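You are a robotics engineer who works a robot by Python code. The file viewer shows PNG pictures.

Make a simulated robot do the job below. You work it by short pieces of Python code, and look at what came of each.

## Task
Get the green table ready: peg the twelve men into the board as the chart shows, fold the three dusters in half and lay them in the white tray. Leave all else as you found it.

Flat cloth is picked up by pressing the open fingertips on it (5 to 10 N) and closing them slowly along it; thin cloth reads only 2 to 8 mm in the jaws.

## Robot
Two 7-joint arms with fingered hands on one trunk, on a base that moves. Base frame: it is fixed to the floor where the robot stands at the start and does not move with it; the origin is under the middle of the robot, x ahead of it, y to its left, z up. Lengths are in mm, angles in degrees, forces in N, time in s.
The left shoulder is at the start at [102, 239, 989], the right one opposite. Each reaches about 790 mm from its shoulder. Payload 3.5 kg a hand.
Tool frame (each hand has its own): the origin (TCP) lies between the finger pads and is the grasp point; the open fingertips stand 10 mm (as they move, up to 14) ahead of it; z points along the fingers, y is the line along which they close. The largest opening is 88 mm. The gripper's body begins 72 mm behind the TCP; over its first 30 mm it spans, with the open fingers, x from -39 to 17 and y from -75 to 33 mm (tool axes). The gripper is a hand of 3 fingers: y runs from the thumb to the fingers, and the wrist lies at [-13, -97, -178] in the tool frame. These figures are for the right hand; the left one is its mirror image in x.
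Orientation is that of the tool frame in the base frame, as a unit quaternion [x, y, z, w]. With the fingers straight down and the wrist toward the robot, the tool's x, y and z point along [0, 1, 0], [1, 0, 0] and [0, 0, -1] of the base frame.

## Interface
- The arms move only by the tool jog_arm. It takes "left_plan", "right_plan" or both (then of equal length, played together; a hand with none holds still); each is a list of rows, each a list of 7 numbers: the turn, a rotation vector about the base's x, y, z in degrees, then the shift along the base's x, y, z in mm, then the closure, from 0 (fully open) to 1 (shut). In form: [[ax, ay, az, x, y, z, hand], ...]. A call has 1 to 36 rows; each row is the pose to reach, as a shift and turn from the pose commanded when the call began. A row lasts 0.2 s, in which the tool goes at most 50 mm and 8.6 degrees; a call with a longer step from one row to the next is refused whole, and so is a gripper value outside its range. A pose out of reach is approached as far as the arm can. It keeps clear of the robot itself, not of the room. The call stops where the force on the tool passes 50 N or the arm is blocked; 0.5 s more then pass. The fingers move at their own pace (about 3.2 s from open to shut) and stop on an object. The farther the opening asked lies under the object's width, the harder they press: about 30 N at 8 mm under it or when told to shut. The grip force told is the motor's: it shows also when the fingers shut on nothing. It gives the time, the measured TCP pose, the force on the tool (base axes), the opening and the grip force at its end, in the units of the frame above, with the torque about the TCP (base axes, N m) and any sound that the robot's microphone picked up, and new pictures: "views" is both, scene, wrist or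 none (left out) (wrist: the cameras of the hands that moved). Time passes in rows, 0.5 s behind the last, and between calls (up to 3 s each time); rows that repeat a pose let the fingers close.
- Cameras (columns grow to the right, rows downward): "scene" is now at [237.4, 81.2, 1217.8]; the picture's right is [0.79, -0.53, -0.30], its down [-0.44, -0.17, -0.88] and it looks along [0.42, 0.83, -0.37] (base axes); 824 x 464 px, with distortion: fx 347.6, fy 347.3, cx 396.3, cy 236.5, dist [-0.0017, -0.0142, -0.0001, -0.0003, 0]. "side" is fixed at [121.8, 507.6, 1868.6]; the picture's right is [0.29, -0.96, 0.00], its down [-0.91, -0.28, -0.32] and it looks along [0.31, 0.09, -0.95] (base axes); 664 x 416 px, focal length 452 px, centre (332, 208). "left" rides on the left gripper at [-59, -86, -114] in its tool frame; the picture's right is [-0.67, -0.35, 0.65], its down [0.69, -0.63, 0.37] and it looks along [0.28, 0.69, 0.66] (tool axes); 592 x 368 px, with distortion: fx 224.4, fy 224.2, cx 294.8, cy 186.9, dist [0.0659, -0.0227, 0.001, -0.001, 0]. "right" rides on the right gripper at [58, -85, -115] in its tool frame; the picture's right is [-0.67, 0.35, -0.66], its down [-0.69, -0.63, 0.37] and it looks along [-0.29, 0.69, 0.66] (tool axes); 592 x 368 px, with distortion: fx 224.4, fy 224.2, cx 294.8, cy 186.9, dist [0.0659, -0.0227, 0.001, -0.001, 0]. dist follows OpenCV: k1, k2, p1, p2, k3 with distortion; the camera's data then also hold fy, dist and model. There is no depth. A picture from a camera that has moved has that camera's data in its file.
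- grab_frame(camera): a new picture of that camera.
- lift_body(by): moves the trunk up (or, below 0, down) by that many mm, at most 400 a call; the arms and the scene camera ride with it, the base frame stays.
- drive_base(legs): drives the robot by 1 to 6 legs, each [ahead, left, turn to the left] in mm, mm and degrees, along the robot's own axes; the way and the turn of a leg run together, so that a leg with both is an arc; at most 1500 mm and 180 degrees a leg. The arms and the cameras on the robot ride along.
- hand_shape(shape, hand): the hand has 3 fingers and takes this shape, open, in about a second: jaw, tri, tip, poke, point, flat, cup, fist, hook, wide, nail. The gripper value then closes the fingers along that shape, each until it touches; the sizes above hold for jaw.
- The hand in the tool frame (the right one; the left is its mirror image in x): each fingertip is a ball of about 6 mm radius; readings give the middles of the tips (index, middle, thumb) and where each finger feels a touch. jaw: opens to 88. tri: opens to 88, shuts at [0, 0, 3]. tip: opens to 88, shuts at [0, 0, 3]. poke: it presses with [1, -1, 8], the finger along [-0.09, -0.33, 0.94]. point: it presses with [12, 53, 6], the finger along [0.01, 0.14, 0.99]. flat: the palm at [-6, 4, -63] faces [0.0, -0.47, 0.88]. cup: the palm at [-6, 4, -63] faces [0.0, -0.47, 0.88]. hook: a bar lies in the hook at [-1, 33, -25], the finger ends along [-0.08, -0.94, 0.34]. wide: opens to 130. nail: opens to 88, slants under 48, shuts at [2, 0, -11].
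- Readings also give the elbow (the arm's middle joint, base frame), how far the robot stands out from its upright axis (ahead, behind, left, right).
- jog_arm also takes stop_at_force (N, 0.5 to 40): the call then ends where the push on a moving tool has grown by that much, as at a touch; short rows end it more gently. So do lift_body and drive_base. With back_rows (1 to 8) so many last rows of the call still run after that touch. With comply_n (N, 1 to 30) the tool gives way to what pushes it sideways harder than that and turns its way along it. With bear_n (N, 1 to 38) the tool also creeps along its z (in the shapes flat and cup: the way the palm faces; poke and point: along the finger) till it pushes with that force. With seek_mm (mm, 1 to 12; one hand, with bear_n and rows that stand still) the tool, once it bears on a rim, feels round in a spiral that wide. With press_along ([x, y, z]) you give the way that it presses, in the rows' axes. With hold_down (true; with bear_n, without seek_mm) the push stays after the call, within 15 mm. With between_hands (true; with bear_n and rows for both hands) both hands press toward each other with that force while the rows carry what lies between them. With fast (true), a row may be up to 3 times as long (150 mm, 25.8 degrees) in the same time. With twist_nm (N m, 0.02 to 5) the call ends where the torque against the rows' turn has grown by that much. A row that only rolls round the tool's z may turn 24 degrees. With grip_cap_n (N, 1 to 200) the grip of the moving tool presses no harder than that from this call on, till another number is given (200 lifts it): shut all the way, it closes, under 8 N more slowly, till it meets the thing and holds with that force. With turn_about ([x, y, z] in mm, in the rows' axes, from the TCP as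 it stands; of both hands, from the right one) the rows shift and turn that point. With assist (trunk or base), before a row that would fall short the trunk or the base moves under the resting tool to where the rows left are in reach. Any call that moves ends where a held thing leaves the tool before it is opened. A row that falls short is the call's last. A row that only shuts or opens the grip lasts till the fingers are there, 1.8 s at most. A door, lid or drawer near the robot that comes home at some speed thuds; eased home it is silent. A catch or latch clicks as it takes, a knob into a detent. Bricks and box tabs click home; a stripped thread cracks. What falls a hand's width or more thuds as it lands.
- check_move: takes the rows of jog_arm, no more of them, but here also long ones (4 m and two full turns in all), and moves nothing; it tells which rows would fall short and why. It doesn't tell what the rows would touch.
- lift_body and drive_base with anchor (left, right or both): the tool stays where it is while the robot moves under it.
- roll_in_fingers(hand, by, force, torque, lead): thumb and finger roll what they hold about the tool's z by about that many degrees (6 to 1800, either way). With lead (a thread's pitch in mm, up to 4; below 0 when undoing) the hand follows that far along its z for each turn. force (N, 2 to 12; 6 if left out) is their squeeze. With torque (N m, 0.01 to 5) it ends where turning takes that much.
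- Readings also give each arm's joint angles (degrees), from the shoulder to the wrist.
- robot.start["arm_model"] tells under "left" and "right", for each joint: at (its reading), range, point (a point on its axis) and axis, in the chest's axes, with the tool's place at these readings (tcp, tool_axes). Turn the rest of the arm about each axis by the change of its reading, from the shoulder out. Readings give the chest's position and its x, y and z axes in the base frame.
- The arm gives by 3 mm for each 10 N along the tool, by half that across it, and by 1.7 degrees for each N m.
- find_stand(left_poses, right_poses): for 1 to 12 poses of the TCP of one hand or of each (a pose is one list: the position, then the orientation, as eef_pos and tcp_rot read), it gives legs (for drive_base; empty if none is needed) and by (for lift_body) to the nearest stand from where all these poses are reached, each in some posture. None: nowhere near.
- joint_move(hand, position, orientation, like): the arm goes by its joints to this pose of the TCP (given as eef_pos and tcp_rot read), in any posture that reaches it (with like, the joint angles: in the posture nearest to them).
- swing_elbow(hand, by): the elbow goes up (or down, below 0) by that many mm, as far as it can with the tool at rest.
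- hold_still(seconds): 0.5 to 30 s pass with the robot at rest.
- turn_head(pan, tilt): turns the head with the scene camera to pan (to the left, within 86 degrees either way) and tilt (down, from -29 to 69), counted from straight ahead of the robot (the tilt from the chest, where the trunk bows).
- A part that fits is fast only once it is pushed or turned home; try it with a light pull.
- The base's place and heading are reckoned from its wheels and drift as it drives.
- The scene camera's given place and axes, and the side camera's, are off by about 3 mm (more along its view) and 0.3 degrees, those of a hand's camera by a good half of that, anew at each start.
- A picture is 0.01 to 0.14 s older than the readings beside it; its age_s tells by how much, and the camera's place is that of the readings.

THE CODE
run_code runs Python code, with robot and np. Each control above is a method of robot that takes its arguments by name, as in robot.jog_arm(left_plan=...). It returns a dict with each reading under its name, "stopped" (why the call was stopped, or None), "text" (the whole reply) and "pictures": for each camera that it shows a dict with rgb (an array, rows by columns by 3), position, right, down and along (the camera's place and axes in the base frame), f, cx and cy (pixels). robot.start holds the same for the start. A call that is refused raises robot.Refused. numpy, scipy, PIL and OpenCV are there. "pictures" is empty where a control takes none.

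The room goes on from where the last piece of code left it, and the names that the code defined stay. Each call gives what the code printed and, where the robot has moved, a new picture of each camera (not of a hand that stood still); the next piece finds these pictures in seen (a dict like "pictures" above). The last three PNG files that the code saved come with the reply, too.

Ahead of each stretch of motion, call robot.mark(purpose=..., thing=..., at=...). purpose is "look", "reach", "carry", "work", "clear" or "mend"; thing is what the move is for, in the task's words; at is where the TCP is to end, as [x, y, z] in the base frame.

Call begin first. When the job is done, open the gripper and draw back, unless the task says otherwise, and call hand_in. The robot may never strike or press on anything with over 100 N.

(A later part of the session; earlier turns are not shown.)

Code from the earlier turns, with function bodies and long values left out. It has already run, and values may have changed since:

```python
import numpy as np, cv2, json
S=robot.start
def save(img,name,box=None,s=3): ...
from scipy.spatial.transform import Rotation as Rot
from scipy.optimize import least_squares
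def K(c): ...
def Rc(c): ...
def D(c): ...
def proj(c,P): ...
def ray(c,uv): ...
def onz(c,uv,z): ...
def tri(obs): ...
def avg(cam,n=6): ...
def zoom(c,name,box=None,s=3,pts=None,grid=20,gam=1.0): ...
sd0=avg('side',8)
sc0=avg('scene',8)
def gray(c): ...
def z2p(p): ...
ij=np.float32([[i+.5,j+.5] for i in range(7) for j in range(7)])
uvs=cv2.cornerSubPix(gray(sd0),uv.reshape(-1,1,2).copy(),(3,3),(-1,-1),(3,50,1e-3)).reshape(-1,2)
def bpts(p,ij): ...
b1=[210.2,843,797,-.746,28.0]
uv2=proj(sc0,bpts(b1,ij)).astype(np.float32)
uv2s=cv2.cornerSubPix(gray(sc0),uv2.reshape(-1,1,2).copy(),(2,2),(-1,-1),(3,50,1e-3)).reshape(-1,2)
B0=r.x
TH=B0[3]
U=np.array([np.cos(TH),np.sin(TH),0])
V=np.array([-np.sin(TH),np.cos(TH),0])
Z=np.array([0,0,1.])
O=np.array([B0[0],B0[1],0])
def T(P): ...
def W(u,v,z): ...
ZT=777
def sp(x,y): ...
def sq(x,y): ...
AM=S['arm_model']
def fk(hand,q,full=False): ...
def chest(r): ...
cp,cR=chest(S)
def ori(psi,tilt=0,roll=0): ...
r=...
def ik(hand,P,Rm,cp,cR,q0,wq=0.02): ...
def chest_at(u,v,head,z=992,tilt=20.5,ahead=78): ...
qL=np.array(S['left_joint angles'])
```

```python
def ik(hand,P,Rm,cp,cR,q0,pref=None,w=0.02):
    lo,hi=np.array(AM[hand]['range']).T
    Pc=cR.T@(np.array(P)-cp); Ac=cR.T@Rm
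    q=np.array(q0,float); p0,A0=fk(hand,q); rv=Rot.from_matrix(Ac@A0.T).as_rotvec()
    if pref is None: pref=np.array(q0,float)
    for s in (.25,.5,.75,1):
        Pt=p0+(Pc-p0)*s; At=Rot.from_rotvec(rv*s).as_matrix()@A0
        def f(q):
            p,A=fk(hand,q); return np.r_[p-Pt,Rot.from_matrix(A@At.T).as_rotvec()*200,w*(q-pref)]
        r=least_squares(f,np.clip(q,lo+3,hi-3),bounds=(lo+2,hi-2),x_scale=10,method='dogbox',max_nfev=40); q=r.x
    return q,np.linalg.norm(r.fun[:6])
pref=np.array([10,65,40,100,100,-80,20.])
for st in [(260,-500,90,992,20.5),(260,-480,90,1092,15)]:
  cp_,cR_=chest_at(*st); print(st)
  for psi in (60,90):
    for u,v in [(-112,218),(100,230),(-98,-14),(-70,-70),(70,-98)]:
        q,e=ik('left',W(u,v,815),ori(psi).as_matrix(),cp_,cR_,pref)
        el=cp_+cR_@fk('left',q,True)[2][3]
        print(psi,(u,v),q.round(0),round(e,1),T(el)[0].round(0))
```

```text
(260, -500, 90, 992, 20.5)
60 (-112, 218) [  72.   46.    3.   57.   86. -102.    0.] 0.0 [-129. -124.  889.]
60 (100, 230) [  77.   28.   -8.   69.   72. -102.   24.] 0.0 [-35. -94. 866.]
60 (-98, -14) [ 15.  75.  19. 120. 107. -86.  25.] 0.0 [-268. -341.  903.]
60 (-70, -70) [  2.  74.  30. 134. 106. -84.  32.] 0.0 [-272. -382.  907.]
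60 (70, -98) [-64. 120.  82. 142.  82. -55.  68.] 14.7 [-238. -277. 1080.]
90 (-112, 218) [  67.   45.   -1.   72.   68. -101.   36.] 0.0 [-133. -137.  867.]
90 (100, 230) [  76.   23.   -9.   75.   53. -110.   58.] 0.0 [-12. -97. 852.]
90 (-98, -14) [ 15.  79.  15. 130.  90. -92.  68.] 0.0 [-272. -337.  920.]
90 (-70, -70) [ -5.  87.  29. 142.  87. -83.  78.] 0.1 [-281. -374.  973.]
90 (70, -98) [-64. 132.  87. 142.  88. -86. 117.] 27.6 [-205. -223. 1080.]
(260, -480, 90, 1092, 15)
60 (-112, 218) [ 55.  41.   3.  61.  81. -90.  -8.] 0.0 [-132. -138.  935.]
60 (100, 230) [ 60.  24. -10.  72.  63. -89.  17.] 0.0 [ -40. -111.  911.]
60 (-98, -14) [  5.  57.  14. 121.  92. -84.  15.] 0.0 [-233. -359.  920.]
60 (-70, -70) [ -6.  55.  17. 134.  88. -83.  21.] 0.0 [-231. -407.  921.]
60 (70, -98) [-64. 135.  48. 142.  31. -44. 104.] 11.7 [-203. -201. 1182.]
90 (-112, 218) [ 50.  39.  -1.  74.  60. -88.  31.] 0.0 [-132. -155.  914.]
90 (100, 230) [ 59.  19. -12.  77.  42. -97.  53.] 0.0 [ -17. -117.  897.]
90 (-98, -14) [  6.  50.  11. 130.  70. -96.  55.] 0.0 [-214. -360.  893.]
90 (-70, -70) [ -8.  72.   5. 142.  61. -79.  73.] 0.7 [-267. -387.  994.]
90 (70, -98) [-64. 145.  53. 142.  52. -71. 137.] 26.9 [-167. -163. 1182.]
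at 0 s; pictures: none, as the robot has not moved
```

```python
def fkfast(hand):
    m=AM[hand]; ax=[np.array(a)/np.linalg.norm(a) for a in m['axis']]; pt=[np.array(p) for p in m['point']]; at=np.array(m['at'])
    Ks=[np.array([[0,-a[2],a[1]],[a[2],0,-a[0]],[-a[1],a[0],0]]) for a in ax]; K2=[k@k for k in Ks]; tcp=np.array(m['tcp']); TA=np.array(m['tool_axes']).T
    def f(q):
        R=np.eye(3);t=np.zeros(3);ps=[];as_=[]
        d=np.radians(q-at)
        for i in range(7):
            ps.append(R@pt[i]+t);as_.append(R@ax[i])
            Ri=np.eye(3)+np.sin(d[i])*Ks[i]+(1-np.cos(d[i]))*K2[i]
            t=t+R@(pt[i]-Ri@pt[i]);R=R@Ri
        return R@tcp+t,R@TA,np.array(ps),np.array(as_)
    return f
FK={h:fkfast(h) for h in AM}
def ik(hand,P,Rm,cp,cR,q0,n=60,elz=None):
    lo,hi=np.array(AM[hand]['range']).T; mid=(lo+hi)/2; hr=(hi-lo)/2
    Pc=cR.T@(np.array(P)-cp); Ac=cR.T@Rm; q=np.array(q0,float)
    for it in range(n):
        p,A,ps,ax=FK[hand](q)
        e=np.r_[Pc-p,200*cv2.Rodrigues(Ac@A.T)[0].ravel()]
        J=np.r_[np.cross(ax,p-ps).T,200*ax.T]*np.pi/180
        s=min(1,60/(np.linalg.norm(e)+1e-9))
        Ji=J.T@np.linalg.inv(J@J.T+1e-3*np.eye(6))
        x=(q-mid)/hr; g=-6*x**3
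        if elz is not None:
            ez=(cp+cR@ps[3])[2]; Je=(np.cross(ax[:3],ps[3]-ps[:3])@cR.T)[:,2]*np.pi/180
            g[:3]+=np.clip((elz-ez)*.1,-5,5)*Je/np.linalg.norm(Je)
        dq=Ji@e*s+(np.eye(7)-Ji@J)@g*(1 if it<n-6 else 0)
        q=np.clip(q+dq,lo+1,hi-1)
    p,A,ps,ax=FK[hand](q)
    return q,np.linalg.norm(np.r_[Pc-p,200*cv2.Rodrigues(Ac@A.T)[0].ravel()]),cp+cR@ps[3]
tg=[(-112,218),(100,230),(-98,-14),(-70,-70),(70,-98),(98,-42)]
for st in [(260,-540,90,992,20.5),(260,-500,90,1142,12),(330,-490,90,1142,12),(200,-530,90,1142,12)]:
  cp_,cR_=chest_at(*st); print(st)
  for psi in (45,70,):
    for u,v in tg:
        q,e,el=ik('left',W(u,v,815),ori(psi).as_matrix(),cp_,cR_,pref,elz=1000)
        print(psi,(u,v),q.round(0),round(e,1),T(el)[0].round(0))
```

```text
(260, -540, 90, 992, 20.5)
45 (-112, 218) [ 69. -19.   6.   3.  13. -50. 161.] 908.3 [ 175. -220.  799.]
45 (100, 230) [ 94.  36. -38.  39. 100. -80.  -7.] 0.0 [ -35. -108.  955.]
45 (-98, -14) [ 30.  92.  -8. 107. 124. -66.  -6.] 0.0 [-271. -344.  987.]
45 (-70, -70) [  5.  93.  16. 121. 119. -63.   2.] 0.0 [-278. -385.  992.]
45 (70, -98) [ 58.  91. -34. 140.  95. -64.  44.] 0.0 [-257. -299.  999.]
45 (98, -42) [ 78.  82. -53. 130.  94. -64.  44.] 0.0 [-230. -243.  997.]
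70 (-112, 218) [ 86.  57. -40.  45. 102. -75.   1.] 0.0 [-141. -154.  959.]
70 (100, 230) [ 97.  44. -59.  56.  92. -69.  32.] 0.0 [ -68. -116.  971.]
70 (-98, -14) [ 23.  95.  -2. 116. 100. -61.  33.] 0.0 [-273. -357.  999.]
70 (-70, -70) [ -0.  94.  22. 129.  95. -63.  43.] 0.0 [-278. -393.  999.]
70 (70, -98) [ 67.  88. -42. 143.  84. -83.  87.] 30.4 [-248. -277.  996.]
70 (98, -42) [ 83.  79. -58. 135.  83. -82.  86.] 0.0 [-218. -225.  998.]
(260, -500, 90, 1142, 12)
45 (-112, 218) [ 67.  35.   9.  24.  77. -85. -45.] 0.0 [ -92. -108. 1036.]
45 (100, 230) [ 65.  27. -24.  49.  80. -72. -13.] 0.0 [ -43. -109.  998.]
45 (-98, -14) [  9.  65.  -4. 108. 100. -67. -12.] 0.0 [-249. -351. 1003.]
45 (-70, -70) [ -3.  65.   1. 121.  93. -65.  -5.] 0.0 [-251. -397. 1005.]
45 (70, -98) [ 18.  67. -32. 138.  62. -65.  36.] 0.0 [-244. -320. 1003.]
45 (98, -42) [ 34.  63. -42. 128.  64. -66.  39.] 0.0 [-221. -256. 1002.]
70 (-112, 218) [ 54.  42. -13.  53.  78. -70.  -5.] 0.0 [-133. -155.  994.]
70 (100, 230) [ 63.  32. -38.  62.  64. -66.  30.] 0.0 [ -67. -117.  998.]
70 (-98, -14) [  5.  66.  -5. 117.  74. -63.  26.] 0.0 [-251. -367. 1005.]
70 (-70, -70) [ -6.  64.  -1. 129.  67. -64.  34.] 0.0 [-251. -410. 1005.]
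70 (70, -98) [ 22.  65. -41. 143.  46. -83.  78.] 1.3 [-236. -305.  995.]
70 (98, -42) [ 37.  60. -49. 133.  50. -83.  80.] 0.0 [-211. -243.  995.]
(330, -490, 90, 1142, 12)
45 (-112, 218) [  18.  146.  122.    3.  135.   11. -167.] 1276.4 [ -60. -396. 1395.]
45 (100, 230) [ 60.  33. -20.  52.  86. -76. -18.] 0.0 [ -11. -115.  994.]
45 (-98, -14) [  4.  63.   6.  99. 109. -75. -24.] 0.0 [-179. -361. 1000.]
45 (-70, -70) [-10.  62.  13. 113. 105. -72. -20.] 0.0 [-177. -415. 1002.]
45 (70, -98) [ -3.  66.  -9. 135.  76. -62.  14.] 0.0 [-182. -385. 1007.]
45 (98, -42) [ 17.  66. -24. 127.  75. -63.  21.] 0.0 [-175. -311. 1005.]
70 (-112, 218) [ 55.  41.   3.  41.  75. -75. -20.] 0.0 [ -63. -140. 1002.]
70 (100, 230) [ 58.  40. -35.  66.  70. -65.  23.] 0.0 [ -40. -128.  997.]
70 (-98, -14) [ -3.  64.   7. 109.  86. -63.   8.] 0.0 [-180. -385. 1003.]
70 (-70, -70) [-15.  60.  13. 122.  80. -63.  13.] 0.0 [-173. -438. 1002.]
70 (70, -98) [ -2.  66. -15. 141.  52. -70.  55.] 0.0 [-181. -385. 1004.]
70 (98, -42) [ 18.  66. -29. 134.  54. -73.  63.] 0.0 [-172. -307. 1001.]
(200, -530, 90, 1142, 12)
45 (-112, 218) [ 169.  146.  110.    3.  133. -163. -163.] 1104.0 [-296. -462. 1047.]
45 (100, 230) [ 79.  13. -15.  21.  71. -64. -26.] 0.0 [ -18. -109. 1047.]
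45 (-98, -14) [ 21.  65. -18. 109.  91. -64.  -0.] 0.0 [-300. -332. 1004.]
45 (-70, -70) [ 12.  66. -16. 122.  83. -62.  10.] 0.0 [-308. -367. 1006.]
45 (70, -98) [ 38.  61. -50. 133.  58. -70.  51.] 0.0 [-272. -271.  999.]
45 (98, -42) [ 48.  54. -54. 122.  62. -69.  48.] 0.0 [-239. -224.  999.]
70 (-112, 218) [ 60.  35. -14.  46.  70. -68.  -2.] 0.0 [-151. -156. 1000.]
70 (100, 230) [ 71.  18. -31.  44.  56. -63.  23.] 0.0 [ -48. -124. 1010.]
70 (-98, -14) [ 20.  65. -21. 117.  67. -65.  41.] 0.0 [-302. -340. 1004.]
70 (-70, -70) [ 12.  66. -20. 130.  59. -69.  51.] 0.0 [-308. -369. 1004.]
70 (70, -98) [ 42.  57. -58. 137.  48. -91.  91.] 0.0 [-255. -251.  991.]
70 (98, -42) [ 51.  51. -60. 125.  52. -88.  88.] 0.0 [-222. -211.  994.]
at 0 s; pictures: none, as the robot has not moved
```

```python
def show(r,hands=('left','right')):
    print('t',r['time'],'stopped',r['stopped'])
    for h in hands:
        print(h,'T',T(r[h+'_eef_pos'])[0].round(1),'F',r[h+'_contact_force'],'w',r[h+'_grip_width'],'g',r[h+'_grasp_force'],'q',np.round(r[h+'_joint angles']))
def arc(r,u,v,head):
    x,y,h=r['robot x, y, heading']; d=W(u,v,0)[:2]-[x,y]; h=np.radians(h)
    d=np.array([[np.cos(h),np.sin(h)],[-np.sin(h),np.cos(h)]])@d; th=np.radians(head)+TH-h
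    if abs(th)>1e-4: d=np.linalg.solve(np.array([[np.sin(th),-(1-np.cos(th))],[1-np.cos(th),np.sin(th)]])/th,d)
    return [float(d[0]),float(d[1]),float(np.degrees(th))]
robot.mark(purpose='reach',thing='the men in the rack',at=[float(x) for x in W(-40,-120,1100)])
r=robot.lift_body(by=150); print(r['text'])
leg=arc(r,260,-500,90); print(leg)
r=robot.drive_base(legs=[leg]); print(r['text']); print(T(r['robot x, y, heading'][:2]+[0]))
r=robot.turn_head(pan=25,tilt=32); show(r)
```

```text
time: 2.4
left_eef_pos: [344.8, 443.5, 1108.5]
left_tcp_rot: [0.708, 0.706, 0.0, -0.001]
left_contact_force: [1.4, -1.2, 0.9]
left_moment: [0.25, 0.15, 0.16]
left_grip_width: 87.7
left_grasp_force: 0.1
left_shape: jaw
left_fingertips: [[-5.8, 49.2, 1.4], [9.1, 50.7, 2.9], [0.3, -50.2, 0.7]]
left_joint angles: [-42.6, 86.0, 72.0, 124.3, 118.3, -88.4, 49.2]
left_elbow: [-12.0, 536.0, 1191.0]
right_eef_pos: [483.7, 76.3, 1143.4]
right_tcp_rot: [0.708, 0.706, 0.001, -0.001]
right_contact_force: [-1.7, -2.1, -1.0]
right_moment: [0.17, -0.22, -0.1]
right_grip_width: 87.7
right_grasp_force: 0.1
right_shape: jaw
right_fingertips: [[4.8, 49.8, 1.8], [-8.1, 50.2, 3.5], [-0.2, -50.6, 1.2]]
right_joint angles: [137.0, 30.9, -98.4, 91.2, -109.8, 82.8, -114.8]
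right_elbow: [298.0, -208.0, 1379.0]
trunk travel left (down, up): [-236.0, 218.0]
robot x, y, heading: [1.9, 2.9, 0.2]
stands out: [550.0, 250.0, 600.0, 290.0]
chest position: [10.8, 2.4, 1160.5]
chest axes: [[0.9917, -0.0003, -0.1283], [0.0, 1.0, -0.0021], [0.1283, 0.002, 0.9917]]
head pan, tilt: [57.9, 11.3]
[178.47025269843098, 255.02101841113677, 47.04370396078201]
time: 5.4
left_eef_pos: [-28.2, 848.5, 1109.3]
left_tcp_rot: [0.369, 0.929, 0.0, 0.0]
left_contact_force: [0.0, -0.4, 1.0]
left_moment: [0.18, 0.11, 0.08]
left_grip_width: 87.7
left_grasp_force: 0.0
left_shape: jaw
left_fingertips: [[-5.8, 49.2, 1.4], [9.1, 50.7, 2.9], [0.3, -50.2, 0.7]]
left_joint angles: [-42.7, 85.9, 72.3, 124.3, 118.5, -88.6, 49.2]
left_elbow: [-339.0, 652.0, 1191.0]
right_eef_pos: [334.5, 698.9, 1144.5]
right_tcp_rot: [0.368, 0.93, 0.0, -0.001]
right_contact_force: [-0.3, -0.4, -1.9]
right_moment: [0.15, -0.03, -0.16]
right_grip_width: 87.7
right_grasp_force: 0.0
right_shape: jaw
right_fingertips: [[4.8, 49.8, 1.8], [-8.1, 50.2, 3.5], [-0.2, -50.6, 1.2]]
right_joint angles: [137.1, 30.9, -98.3, 91.2, -109.8, 82.9, -114.8]
right_elbow: [416.0, 369.0, 1380.0]
trunk travel left (down, up): [-237.0, 218.0]
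robot x, y, heading: [63.7, 295.3, 47.0]
stands out: [550.0, 260.0, 610.0, 290.0]
chest position: [65.6, 303.7, 1160.4]
chest axes: [[0.6786, 0.7233, -0.1282], [-0.7295, 0.6839, -0.0029], [0.0855, 0.0955, 0.9917]]
head pan, tilt: [57.9, 11.3]
[[ 264.946 -501.377    0.   ]]
t 6.8 stopped None
left T [-176.8 -158.  1109.9] F [1.8, -0.6, 0.8] w 87.7 g 0.1 q [-43.  86.  72. 124. 118. -89.  49.]
right T [ 191.   -21.7 1145. ] F [-0.1, -1.1, -2.1] w 87.7 g 0.1 q [ 137.   31.  -98.   91. -110.   83. -115.]
at 7 s; pictures: scene, right, left, side
```

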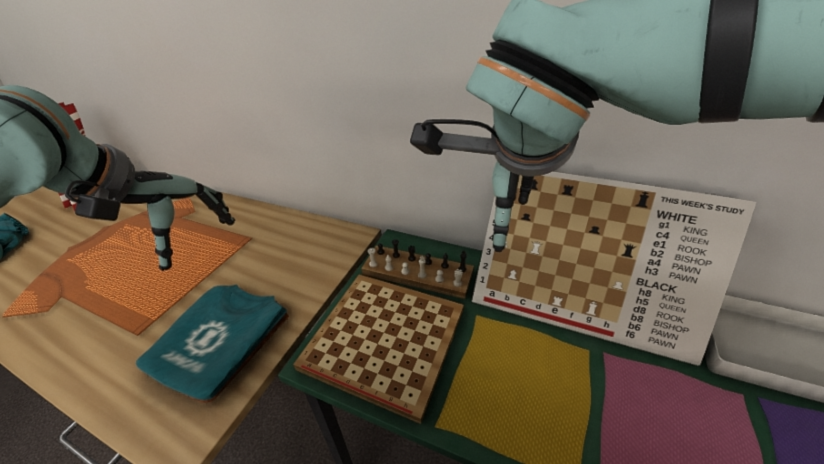

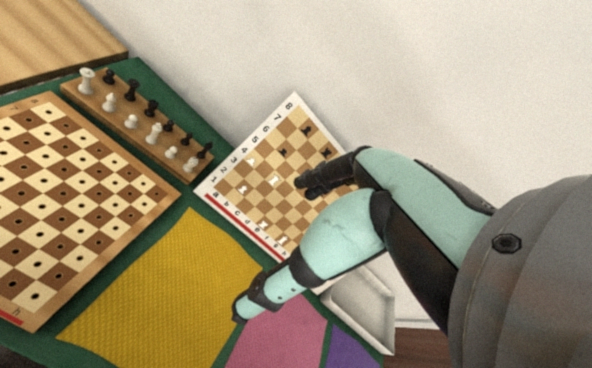

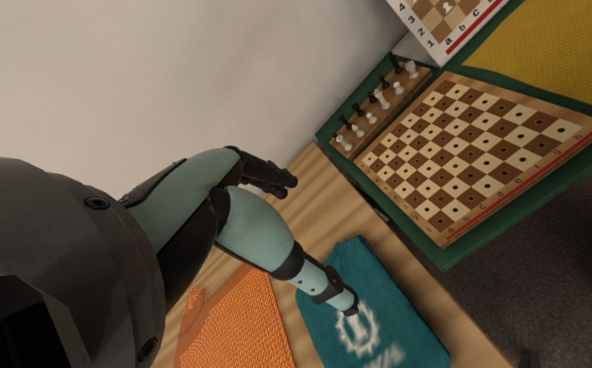

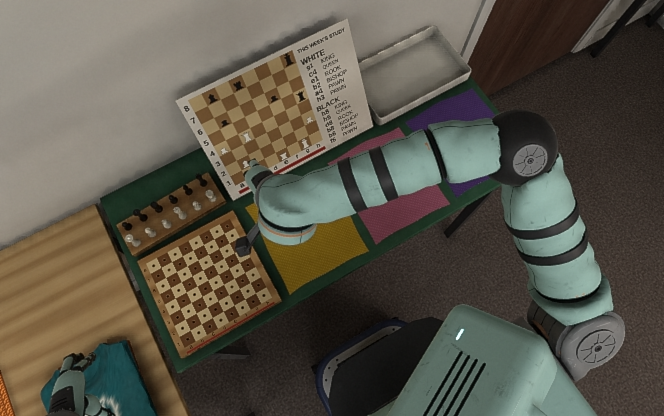

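```python
R1=r
cp,cR=chest(r)
for psi in (55,70,85):
    for u,v in tg:
        q,e,el=ik('left',W(u,v,815),ori(psi).as_matrix(),cp,cR,pref,elz=1000)
        print(psi,(u,v),q.round(0),round(e,1),T(el)[0].round(0))
sc1=avg('scene',6); lf1=avg('left',6); rt1=avg('right',6)
IJ=np.float32([[i+.5,j+.5] for i in range(7) for j in range(7)])
def corners(c,b,win=3,mask=None):
    uv=proj(c,bpts(b,IJ)).astype(np.float32); h,w=c['rgb'].shape[:2]
    ok=(uv[:,0]>8)&(uv[:,0]<w-8)&(uv[:,1]>8)&(uv[:,1]<h-8)&((bpts(b,IJ)-c['position'])@c['along']>20)
    s=cv2.cornerSubPix(gray(c),uv[ok].reshape(-1,1,2).copy(),(win,win),(-1,-1),(3,50,1e-3)).reshape(-1,2)
    return IJ[ok],s,uv[ok]
zoom(sc1,'a.png',(280,220,500,430),5,proj(sc1,bpts(B0,IJ)))
zoom(lf1,'b.png',(320,30,592,260),4.5,proj(lf1,bpts(B0,IJ)))
zoom(rt1,'c.png',(0,50,230,340),4.5,proj(rt1,bpts(B0,IJ)))
```

```text
55 (-112, 218) [ -65.  -22. -146.    3.  152.  -42. -138.] 1487.6 [ 197. -701. 1067.]
55 (100, 230) [ -65.  146. -123.   64.  -99.  163. -171.] 1069.2 [-185. -306. 1306.]
55 (-98, -14) [ 19.  58. -14.  94.  90. -66.  -4.] 0.0 [-223. -367. 1002.]
55 (-70, -70) [  8.  61. -11. 109.  84. -63.   5.] 0.0 [-235. -411. 1005.]
55 (70, -98) [ 23.  59. -37. 125.  59. -67.  43.] 0.0 [-218. -352. 1002.]
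55 (98, -42) [ 35.  54. -44. 114.  61. -67.  42.] 0.0 [-188. -298. 1001.]
70 (-112, 218) [169. 106. -12.   3. -41.  68. -51.] 1305.8 [-246. -458. 1303.]
70 (100, 230) [ 67.  37. -76.  58.  82. -45.  33.] 136.8 [ -74. -175. 1053.]
70 (-98, -14) [ 17.  60. -15. 100.  75. -63.  19.] 0.0 [-226. -375. 1004.]
70 (-70, -70) [  7.  61. -13. 114.  68. -63.  29.] 0.0 [-236. -417. 1005.]
70 (70, -98) [ 25.  58. -41. 128.  49. -76.  67.] 0.0 [-213. -346.  999.]
70 (98, -42) [ 36.  53. -47. 117.  52. -76.  67.] 0.0 [-183. -293.  998.]
85 (-112, 218) [ -65.  146.  -71.   54.  -95.  163. -171.] 994.8 [-194. -300. 1282.]
85 (100, 230) [ -65.  146. -146.    9. -163.  163. -171.] 938.6 [-178. -303. 1313.]
85 (-98, -14) [ 17.  60. -18. 105.  62. -67.  45.] 0.0 [-226. -376. 1004.]
85 (-70, -70) [  8.  61. -16. 118.  56. -70.  55.] 0.0 [-235. -414. 1004.]
85 (70, -98) [ 28.  56. -46. 129.  46. -90.  91.] 0.0 [-203. -332.  993.]
85 (98, -42) [ 39.  50. -51. 118.  49. -89.  89.] 0.0 [-171. -282.  994.]
at 7 s; pictures: a.png, b.png, c.png
```

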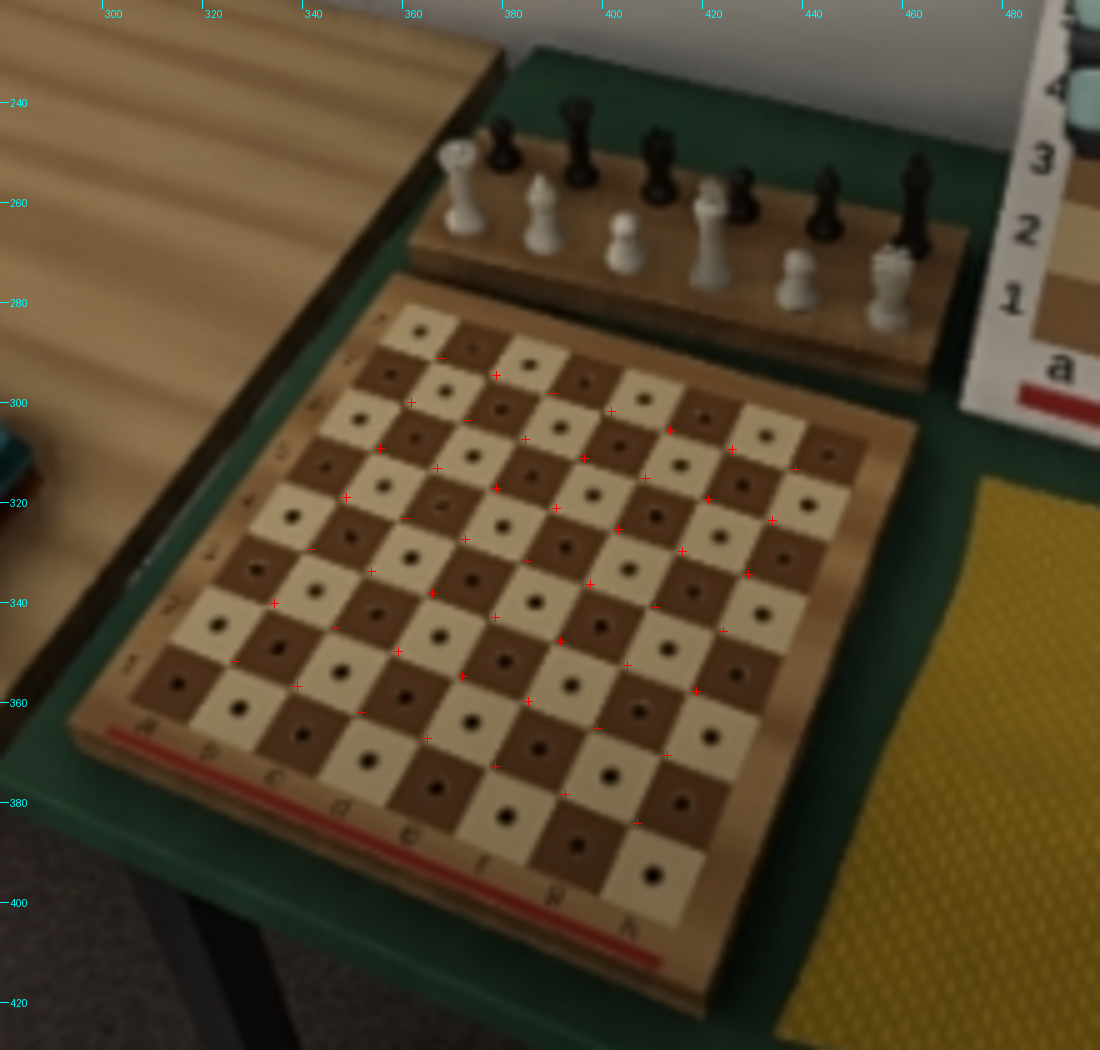

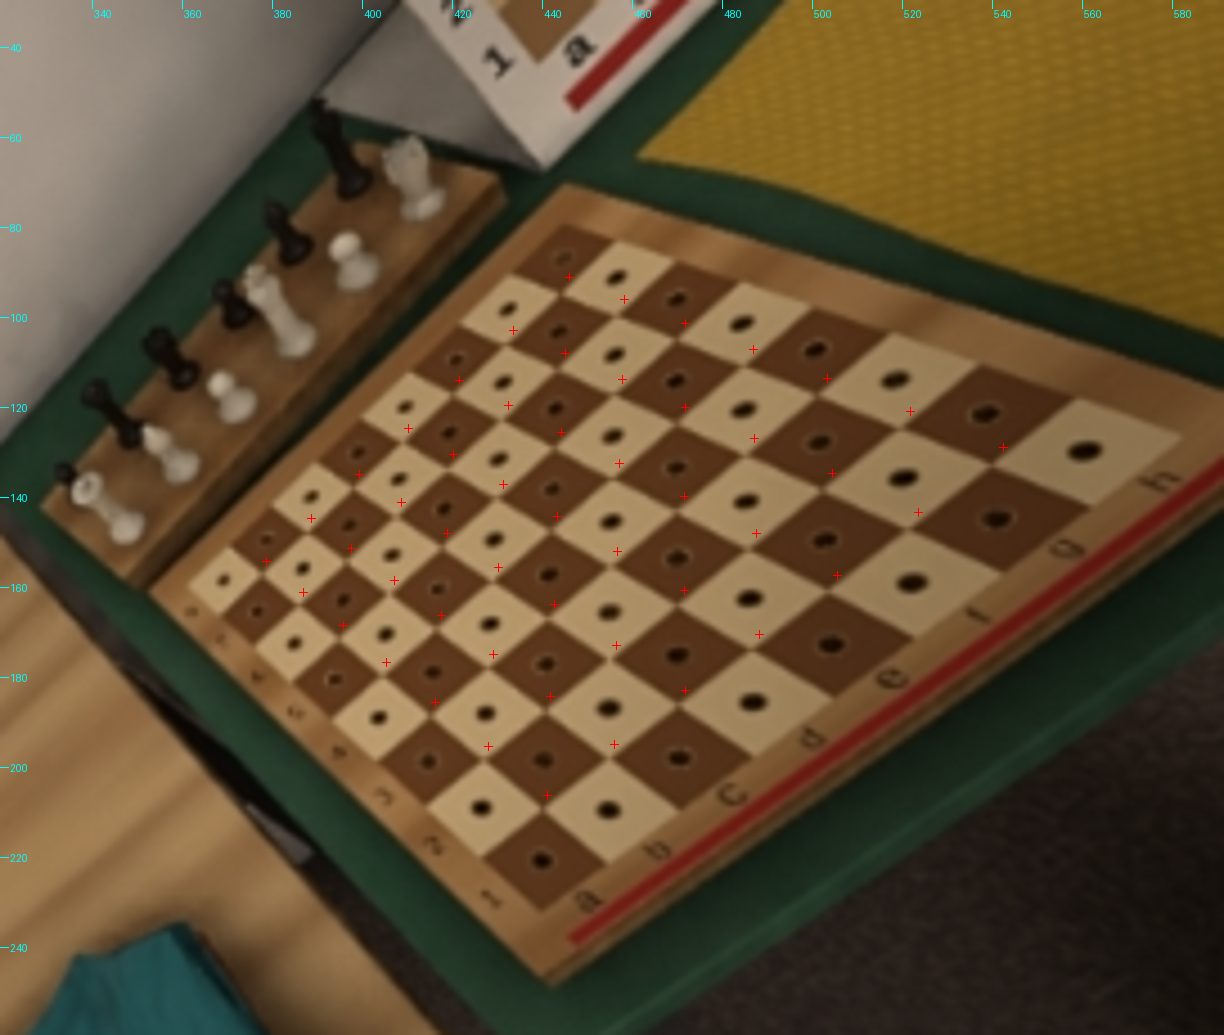

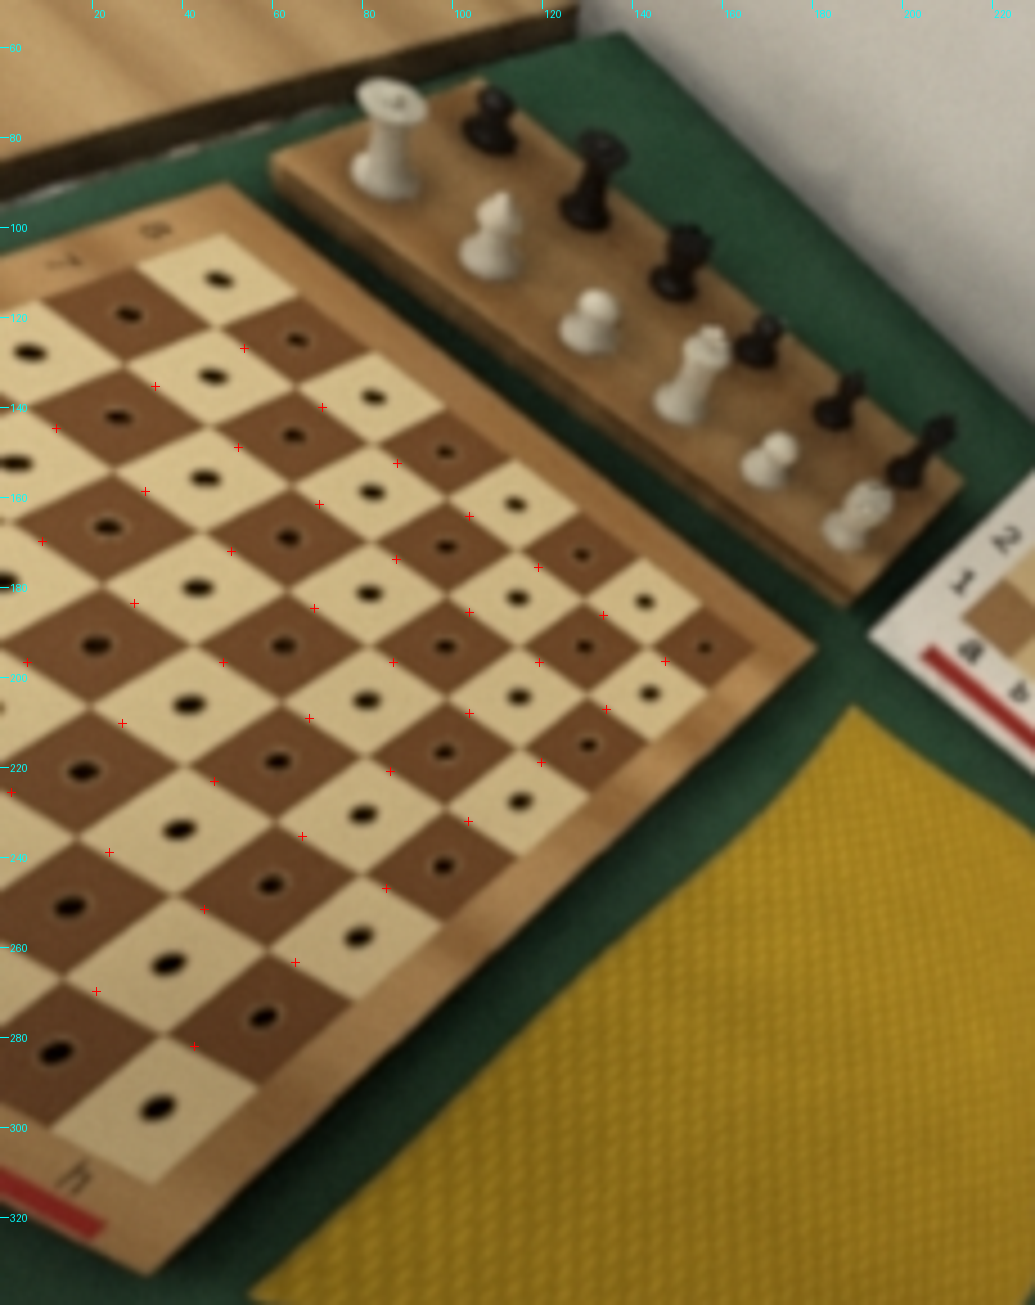

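```python
def fitboard(c,b,win=3,fixz=None,iters=2):
    b=np.array(b,float)
    for k in range(iters):
        i_,s,u0=corners(c,b,win)
        def f(q): return (proj(c,bpts([q[0],q[1],q[2] if fixz is None else fixz,q[3],28.0],i_))-s).ravel()
        rr=least_squares(f,b[:4],loss='cauchy',f_scale=.3); b=np.r_[rr.x,28.0]
        if fixz is not None: b[2]=fixz
    return b,np.median(np.abs(rr.fun)),len(i_)
g=B0.copy(); g[:3]+=-6*U+10*V
for c in (sc1,lf1,rt1):
    b,e,n=fitboard(c,g,3,iters=3); print(T(b[:3]),np.degrees(b[3]-TH),e,n)
print('leg',T(onz(sc1,[(313,400),(333,405)],740)),T(onz(sd0,[(232,345),(249,353)],0)))
sd1=avg('side',2)
for z in (200,300): print('base',T(onz(sd1,[(318,365),(345,335),(385,321)],z)).round())
for sh in (55,70,85):
  for psi in (55,70):
    o=[]
    for u,v in tg:
        q,e,el=ik('left',W(u-6,v+10,815),ori(psi).as_matrix(),cp+sh*V,cR,pref,elz=980); o.append((round(q[3]),round(e)))
    print(sh,psi,o)
zoom(sd1,'a.png',(150,250,520,416),3,gam=.5)
```

```text
[[ -6.127  10.206 795.462]] 3.189206235474753e-06 7.6079414554897085e-06 49
[[ -5.79   10.404 795.16 ]] 0.05610891409994687 0.013988541259962517 49
[[ -6.166  10.133 795.373]] 0.005978833957269431 0.009971492423659356 37
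leg [[ -79.977 -154.575  740.   ]
 [ -39.875 -147.665  740.   ]] [[-147.708  -54.108    0.   ]
 [-103.247 -114.945    0.   ]]
base [[ 115. -292.  200.]
 [ 248. -253.  200.]
 [ 397. -284.  200.]]
base [[ 118. -293.  300.]
 [ 243. -256.  300.]
 [ 383. -285.  300.]]
55 55 [(3, 1020), (35, 0), (103, 0), (117, 0), (133, 0), (123, 0)]
55 70 [(28, 0), (45, 0), (109, 0), (122, 0), (136, 0), (126, 0)]
70 55 [(13, 0), (46, 0), (106, 0), (119, 0), (135, 0), (126, 0)]
70 70 [(41, 0), (54, 0), (111, 0), (124, 0), (138, 0), (128, 0)]
85 55 [(35, 0), (54, 0), (109, 0), (122, 0), (138, 0), (128, 0)]
85 70 [(49, 0), (61, 0), (114, 0), (126, 0), (140, 0), (131, 0)]
at 7 s; pictures: a.png
```

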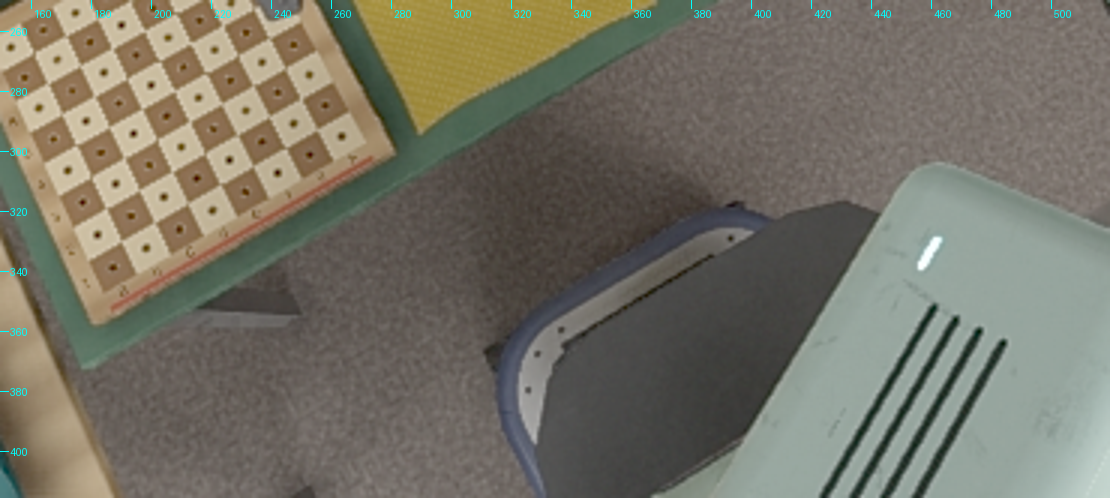

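```python
def rect(c,b,half=126,ppm=3,dz=0,cen=(0,0),color=False):
    n=int(2*half*ppm); t=(np.arange(n)+.5)/ppm-half
    a,bb=np.meshgrid(t+cen[0],-t+cen[1]); P=bpts(b,np.c_[a.ravel(),bb.ravel()]/b[4]+3.5); P[:,2]+=dz
    X=(P-c['position'])@Rc(c).T; z=np.maximum(X[:,2],1e-3); x=X[:,0]/z; y=X[:,1]/z; k1,k2,p1,p2,k3=D(c); r2=x*x+y*y
    s=1+k1*r2+k2*r2*r2; xd=x*s+2*p1*x*y+p2*(r2+2*x*x); yd=y*s+p1*(r2+2*y*y)+2*p2*x*y
    mx=c['f']*xd+c['cx']; my=c.get('fy',c['f'])*yd+c['cy']; bad=(X[:,2]<10)|(r2>2.6); mx[bad]=-10
    return cv2.remap(c['rgb'] if color else gray(c),mx.reshape(n,n).astype(np.float32),my.reshape(n,n).astype(np.float32),cv2.INTER_CUBIC)
def corners(c,b,wmm=6,thr=.9):
    ppm=3; half=126; im=rect(c,b,half,ppm)
    p0=np.c_[((IJ[:,0]-3.5)*b[4]+half)*ppm-.5,(half-(IJ[:,1]-3.5)*b[4])*ppm-.5].astype(np.float32)
    p=cv2.cornerSubPix(im,p0.reshape(-1,1,2).copy(),(wmm*ppm,wmm*ppm),(-1,-1),(3,50,1e-3)).reshape(-1,2)
    t=np.arange(-18,19); tm=np.tanh(t[None,:]/2.)*np.tanh(t[:,None]/2.); ok=[]
    for k,pp in enumerate(p):
        pa=cv2.getRectSubPix(im,(37,37),tuple(map(float,pp))); 
        cc=np.corrcoef(pa.ravel(),tm.ravel())[0,1] if pa.std()>1 and pa.min()>3 else 0
        ok.append(abs(cc)>thr and np.abs(pp-p0[k]).max()>0)
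    ok=np.array(ok); ijm=np.c_[((p[:,0]+.5)/ppm-half)/b[4]+3.5,(half-(p[:,1]+.5)/ppm)/b[4]+3.5]
    return IJ[ok],proj(c,bpts(b,ijm[ok])) if ok.any() else np.zeros((0,2))
def coarse(c,b,rng=20):
    im=rect(c,b,112+rng,1); t=np.arange(224)+.5-112
    tm=(np.sign(np.sin(np.pi*t/28))[None,:]*np.sign(np.sin(np.pi*t/28))[:,None]).astype(np.float32)
    m=cv2.matchTemplate(im,tm,cv2.TM_CCOEFF_NORMED); iy,ix=np.unravel_index(m.argmax(),m.shape)
    b=np.array(b,float); b[:3]=bpts(b,np.array([[(ix-rng)/28+3.5,-(iy-rng)/28+3.5]]))[0]; return b,m.max()
def fitboard(c,b,fixz=None,iters=2):
    b=np.array(b,float)
    for k in range(iters):
        i_,s=corners(c,b)
        def f(q): return (proj(c,bpts([q[0],q[1],q[2] if fixz is None else fixz,q[3],28.0],i_))-s).ravel()
        rr=least_squares(f,b[:4],loss='cauchy',f_scale=.3); b=np.r_[rr.x,28.0]
        if fixz is not None: b[2]=fixz
    return b,rr.fun.std(),len(i_)
for c in (sd0,sc0,sc1,lf1,rt1):
    g,m=coarse(c,B0,13); b,e,n=fitboard(c,g); print(T(g[:3]),round(m,2),T(b[:3]),round(np.degrees(b[3]-TH),2),round(e,2),n)
```

```text
[[ -0.      0.999 795.784]] 0.89 [[  0.671   0.039 798.16 ]] -0.02 0.21 46
[[  0.     -0.999 795.784]] 0.87 [[ -2.731   1.791 793.799]] 0.13 0.09 39
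[[ -1.999  -1.999 795.784]] 0.88 [[ -2.755  -1.575 794.758]] 0.48 0.11 49
[[ -5.997  -2.998 795.784]] 0.87 [[ -5.099  -1.112 792.191]] 0.33 0.07 49
[[ -8.995   0.    795.784]] 0.43 [[ -7.735  -1.418 799.466]] 0.22 0.05 34
at 7 s; pictures: none, as the robot has not moved
```

```python
def L(a): return [float(x) for x in a]
robot.mark(purpose='reach',thing='the men in the rack',at=L(W(-177,-68,1110)))
r=robot.drive_base(legs=[[90,0,0]]); show(r); print(T(r['robot x, y, heading'][:2]+[0]),r['robot x, y, heading'])
cp,cR=chest(r)
prefR=np.array([10,60,10,110,-80,65,-10.])
PR=W(440,-90,1000); q,e,el=ik('right',PR,ori(110).as_matrix(),cp,cR,prefR,elz=1020); print(q,e,T(el))
q0=np.array(r['right_joint angles'])
for s in np.linspace(0,1,6):
    p,A,ps,_=FK['right'](q0+(q-q0)*s); print(T(cp+cR@p).round(),T(cp+cR@ps[3]).round())
qR=q
```

```text
t 8.5 stopped None
left T [-176.5  -68.7 1109.8] F [1.0, -2.6, 1.2] w 87.7 g 0.0 q [-43.  86.  73. 124. 119. -89.  49.]
right T [ 191.4   67.8 1144.7] F [-0.4, -1.6, -2.8] w 87.7 g 0.1 q [ 137.   31.  -98.   92. -110.   83. -115.]
[[ 263.62  -414.214    0.   ]] [121.9, 360.2, 47.1]
[  34.458   51.148  -10.918  143.    -163.     135.54   171.   ] 58.6823378085733 [[ 717.943 -210.876 1002.534]]
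[[ 193.   64. 1147.]] [[ 475. -119. 1380.]]
[[ 184.   37. 1094.]] [[ 520.  -70. 1297.]]
[[ 227.   36. 1071.]] [[ 572.  -55. 1206.]]
[[ 315.   24. 1042.]] [[ 625.  -77. 1119.]]
[[ 402.  -23. 1005.]] [[ 675. -132. 1047.]]
[[457. -79. 980.]] [[ 718. -211. 1003.]]
at 8 s; pictures: scene, right, left, side
```

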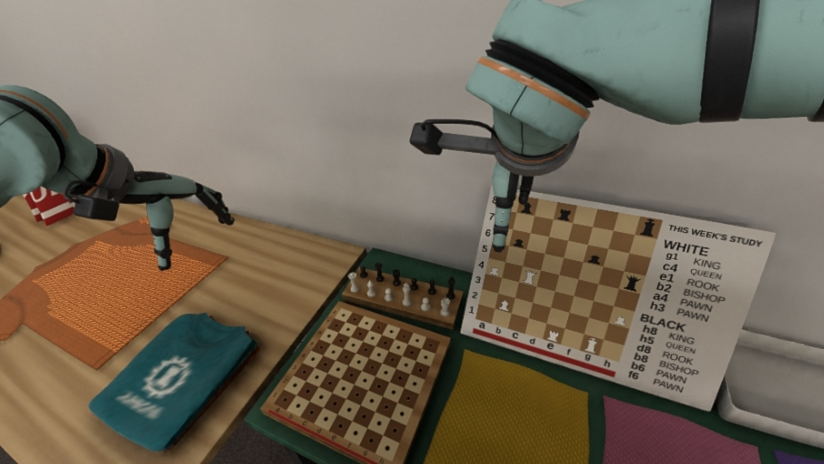

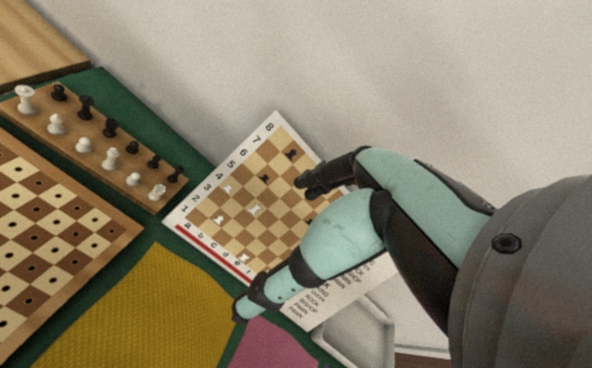

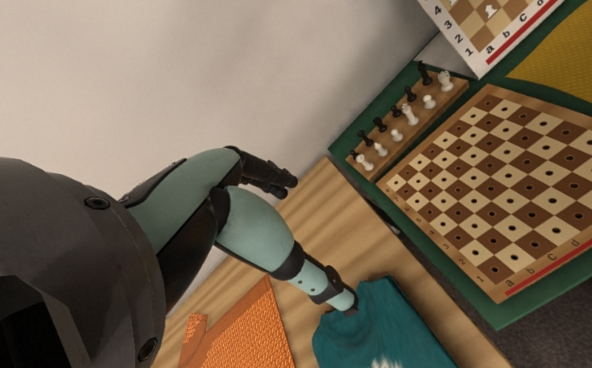

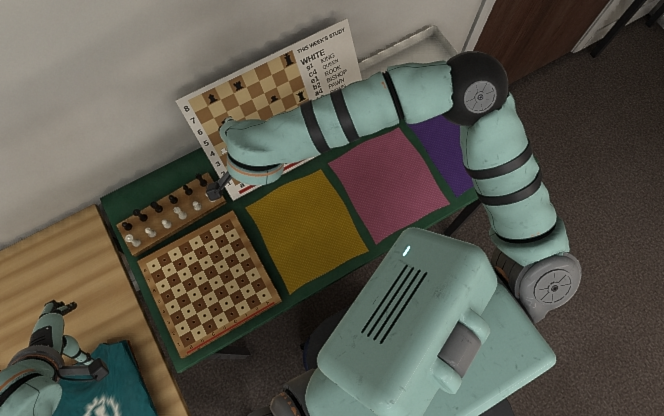

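```python
R2=r
sc2=avg('scene',6); lf2=avg('left',6); rt2=avg('right',6)
g=B0.copy(); g[:3]+=-5*U-1*V
for c in (sc2,lf2,rt2):
    g2,m=coarse(c,g,10); b,e,n=fitboard(c,g2); print(T(g2[:3]),round(m,2),T(b[:3]),round(np.degrees(b[3]-TH),2),round(e,2),n)
PR=W(430,40,960); q,e,el=ik('right',PR,ori(125).as_matrix(),cp,cR,prefR,elz=1030); print(q,e,T(el)); qR=q
for s in np.linspace(0,1,6):
    p,A,ps,_=FK['right'](q0+(q-q0)*s); print(T(cp+cR@p).round(),T(cp+cR@ps[3]).round())
for u,v in tg:
    q,e,el=ik('left',W(u-5,v,815),ori(55).as_matrix(),cp,cR,pref,elz=1000); print(q.round(),round(e),T(el).round())
```

```text
[[ -2.002  -2.999 795.784]] 0.87 [[ -2.394  -2.745 795.558]] 0.39 0.09 49
[[ -5.999  -2.999 795.784]] 0.67 [[ -4.94   -2.299 792.844]] 0.31 0.05 46
[[ -8.998  -1.999 795.784]] 0.24 [[ -7.699  -2.703 799.757]] 0.18 0.04 13
[  41.176   50.58   -23.257  124.603 -155.182  100.608  171.   ] 0.5704777261681293 [[ 705.849 -184.144 1013.628]]
[[ 193.   64. 1147.]] [[ 475. -119. 1380.]]
[[ 175.   62. 1103.]] [[ 518.  -72. 1302.]]
[[ 206.   81. 1078.]] [[ 566.  -55. 1217.]]
[[ 281.   91. 1041.]] [[ 616.  -71. 1134.]]
[[363.  71. 994.]] [[ 664. -116. 1063.]]
[[430.  40. 960.]] [[ 706. -184. 1014.]]
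[ 49.  36.   2.  45.  80. -81. -28.] 0 [[-113. -132. 1003.]]
[ 54.  30. -31.  61.  73. -66.   5.] 0 [[ -68. -112.  999.]]
[ -2.  60.  -1. 112.  88. -65.  -2.] 0 [[-238. -365. 1004.]]
[-14.  59.   3. 124.  81. -64.   3.] 0 [[-234. -414. 1005.]]
[  6.  63. -32. 140.  50. -69.  47.] 0 [[-235. -336. 1002.]]
[ 23.  60. -42. 131.  53. -70.  52.] 0 [[-217. -265. 1000.]]
at 8 s; pictures: none, as the robot has not moved
```

```python
import itertools
qt=np.array([20,55,-20,110,80,-68,15.]); p,A,ps,_=FK['left'](qt); M=np.diag([1,-1,1.])
pm=M@p; Am=M@A@np.diag([-1,1,1.])
res=[]
for sg in itertools.product([1,-1],repeat=4):
    q=qt.copy(); q[[2,4,5,6]]*=sg; p2,A2,_,_=FK['right'](q); res.append((np.linalg.norm(p2-pm)+100*np.linalg.norm(A2-Am),sg))
print(sorted(res)[:3])
sg=sorted(res)[0][1]; prefR=qt.copy(); prefR[[2,4,5,6]]*=sg
q,e,el=ik('right',PR,ori(125).as_matrix(),cp,cR,prefR,elz=1030); print(q,e,T(el)); qR=q
for s in np.linspace(0,1,6):
    p,A,ps,_=FK['right'](q0+(q-q0)*s); print(T(cp+cR@p).round(),T(cp+cR@ps[3]).round())
```

```text
[(np.float64(2.793636901872609), (1, 1, 1, 1)), (np.float64(91.8015853175899), (1, 1, 1, -1)), (np.float64(378.9705364632732), (1, -1, -1, 1))]
[ 44.63   56.661 -29.307 124.844  86.154 -92.748  53.853] 1.302446348448666e-13 [[ 722.239 -181.744 1042.884]]
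[[ 193.   64. 1147.]] [[ 475. -119. 1380.]]
[[  91.  -39. 1147.]] [[ 523.  -74. 1307.]]
[[  92.    0. 1253.]] [[ 576.  -59. 1226.]]
[[ 201.  126. 1235.]] [[ 629.  -75. 1149.]]
[[ 330.  150. 1087.]] [[ 679. -118. 1085.]]
[[430.  40. 960.]] [[ 722. -182. 1043.]]
at 8 s; pictures: none, as the robot has not moved
```

```python
for seed in (np.array([45,55,-30,120,-95,85,-125.]),np.array([45,55,-30,120,86,-90,50.])):
    for P,psi in [((430,40,960),125),((350,0,785),108),((350,0,785),125),((350,0,950),108),((350,240,800),108),((350,240,930),108),((350,-100,785),108),((350,100,785),108)]:
        q,e,el=ik('right',W(*P),ori(psi).as_matrix(),cp,cR,seed,elz=1030); print(P,psi,q.round(),round(e),T(el).round())
    print()
```

```text
(430, 40, 960) 125 [  65.   73.  -57.  126. -135.   68. -161.] 0 [[ 746. -173. 1147.]]
(350, 0, 785) 108 [  88.   44. -114.  120. -163.   69.  -89.] 74 [[ 613.  -68. 1146.]]
(350, 0, 785) 125 [  62.   52.  -85.  118. -163.   61. -131.] 39 [[ 680. -127. 1063.]]
(350, 0, 950) 108 [  81.   58.  -76.  134. -160.   91. -125.] 0 [[ 677. -103. 1161.]]
(350, 240, 800) 108 [  83.   29.  -95.   56. -123.   38. -145.] 0 [[ 546.  -56. 1103.]]
(350, 240, 930) 108 [  92.   39.  -87.   70. -122.   54. -152.] 0 [[ 580.  -56. 1172.]]
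(350, -100, 785) 108 [ 119.    2. -146.  136. -163.   80.  -27.] 112 [[ 372.  -77. 1230.]]
(350, 100, 785) 108 [  71.   44.  -87.   98. -163.   61. -121.] 7 [[ 634.  -92. 1078.]]

(430, 40, 960) 125 [ 45.  57. -29. 125.  86. -93.  54.] 0 [[ 722. -182. 1043.]]
(350, 0, 785) 108 [ 52.  46. -74. 119.  42. -83.  97.] 0 [[ 669. -149. 1012.]]
(350, 0, 785) 125 [ 50.  50. -71. 117.  44. -66.  71.] 0 [[ 685. -158. 1018.]]
(350, 0, 950) 108 [  57.   46.  -49.  133.   78. -114.  101.] 0 [[ 665. -125. 1045.]]
(350, 240, 800) 108 [ 64.  23. -53.  56.  58. -58.  42.] 0 [[ 547.  -86. 1024.]]
(350, 240, 930) 108 [ 66.  24. -33.  69.  63. -86.  46.] 0 [[ 551.  -78. 1041.]]
(350, -100, 785) 108 [ 47.  47. -83. 135.  36. -99. 113.] 0 [[ 677. -171.  994.]]
(350, 100, 785) 108 [ 57.  41. -68.  98.  48. -70.  79.] 0 [[ 639. -123. 1019.]]
at 8 s; pictures: none, as the robot has not moved
```

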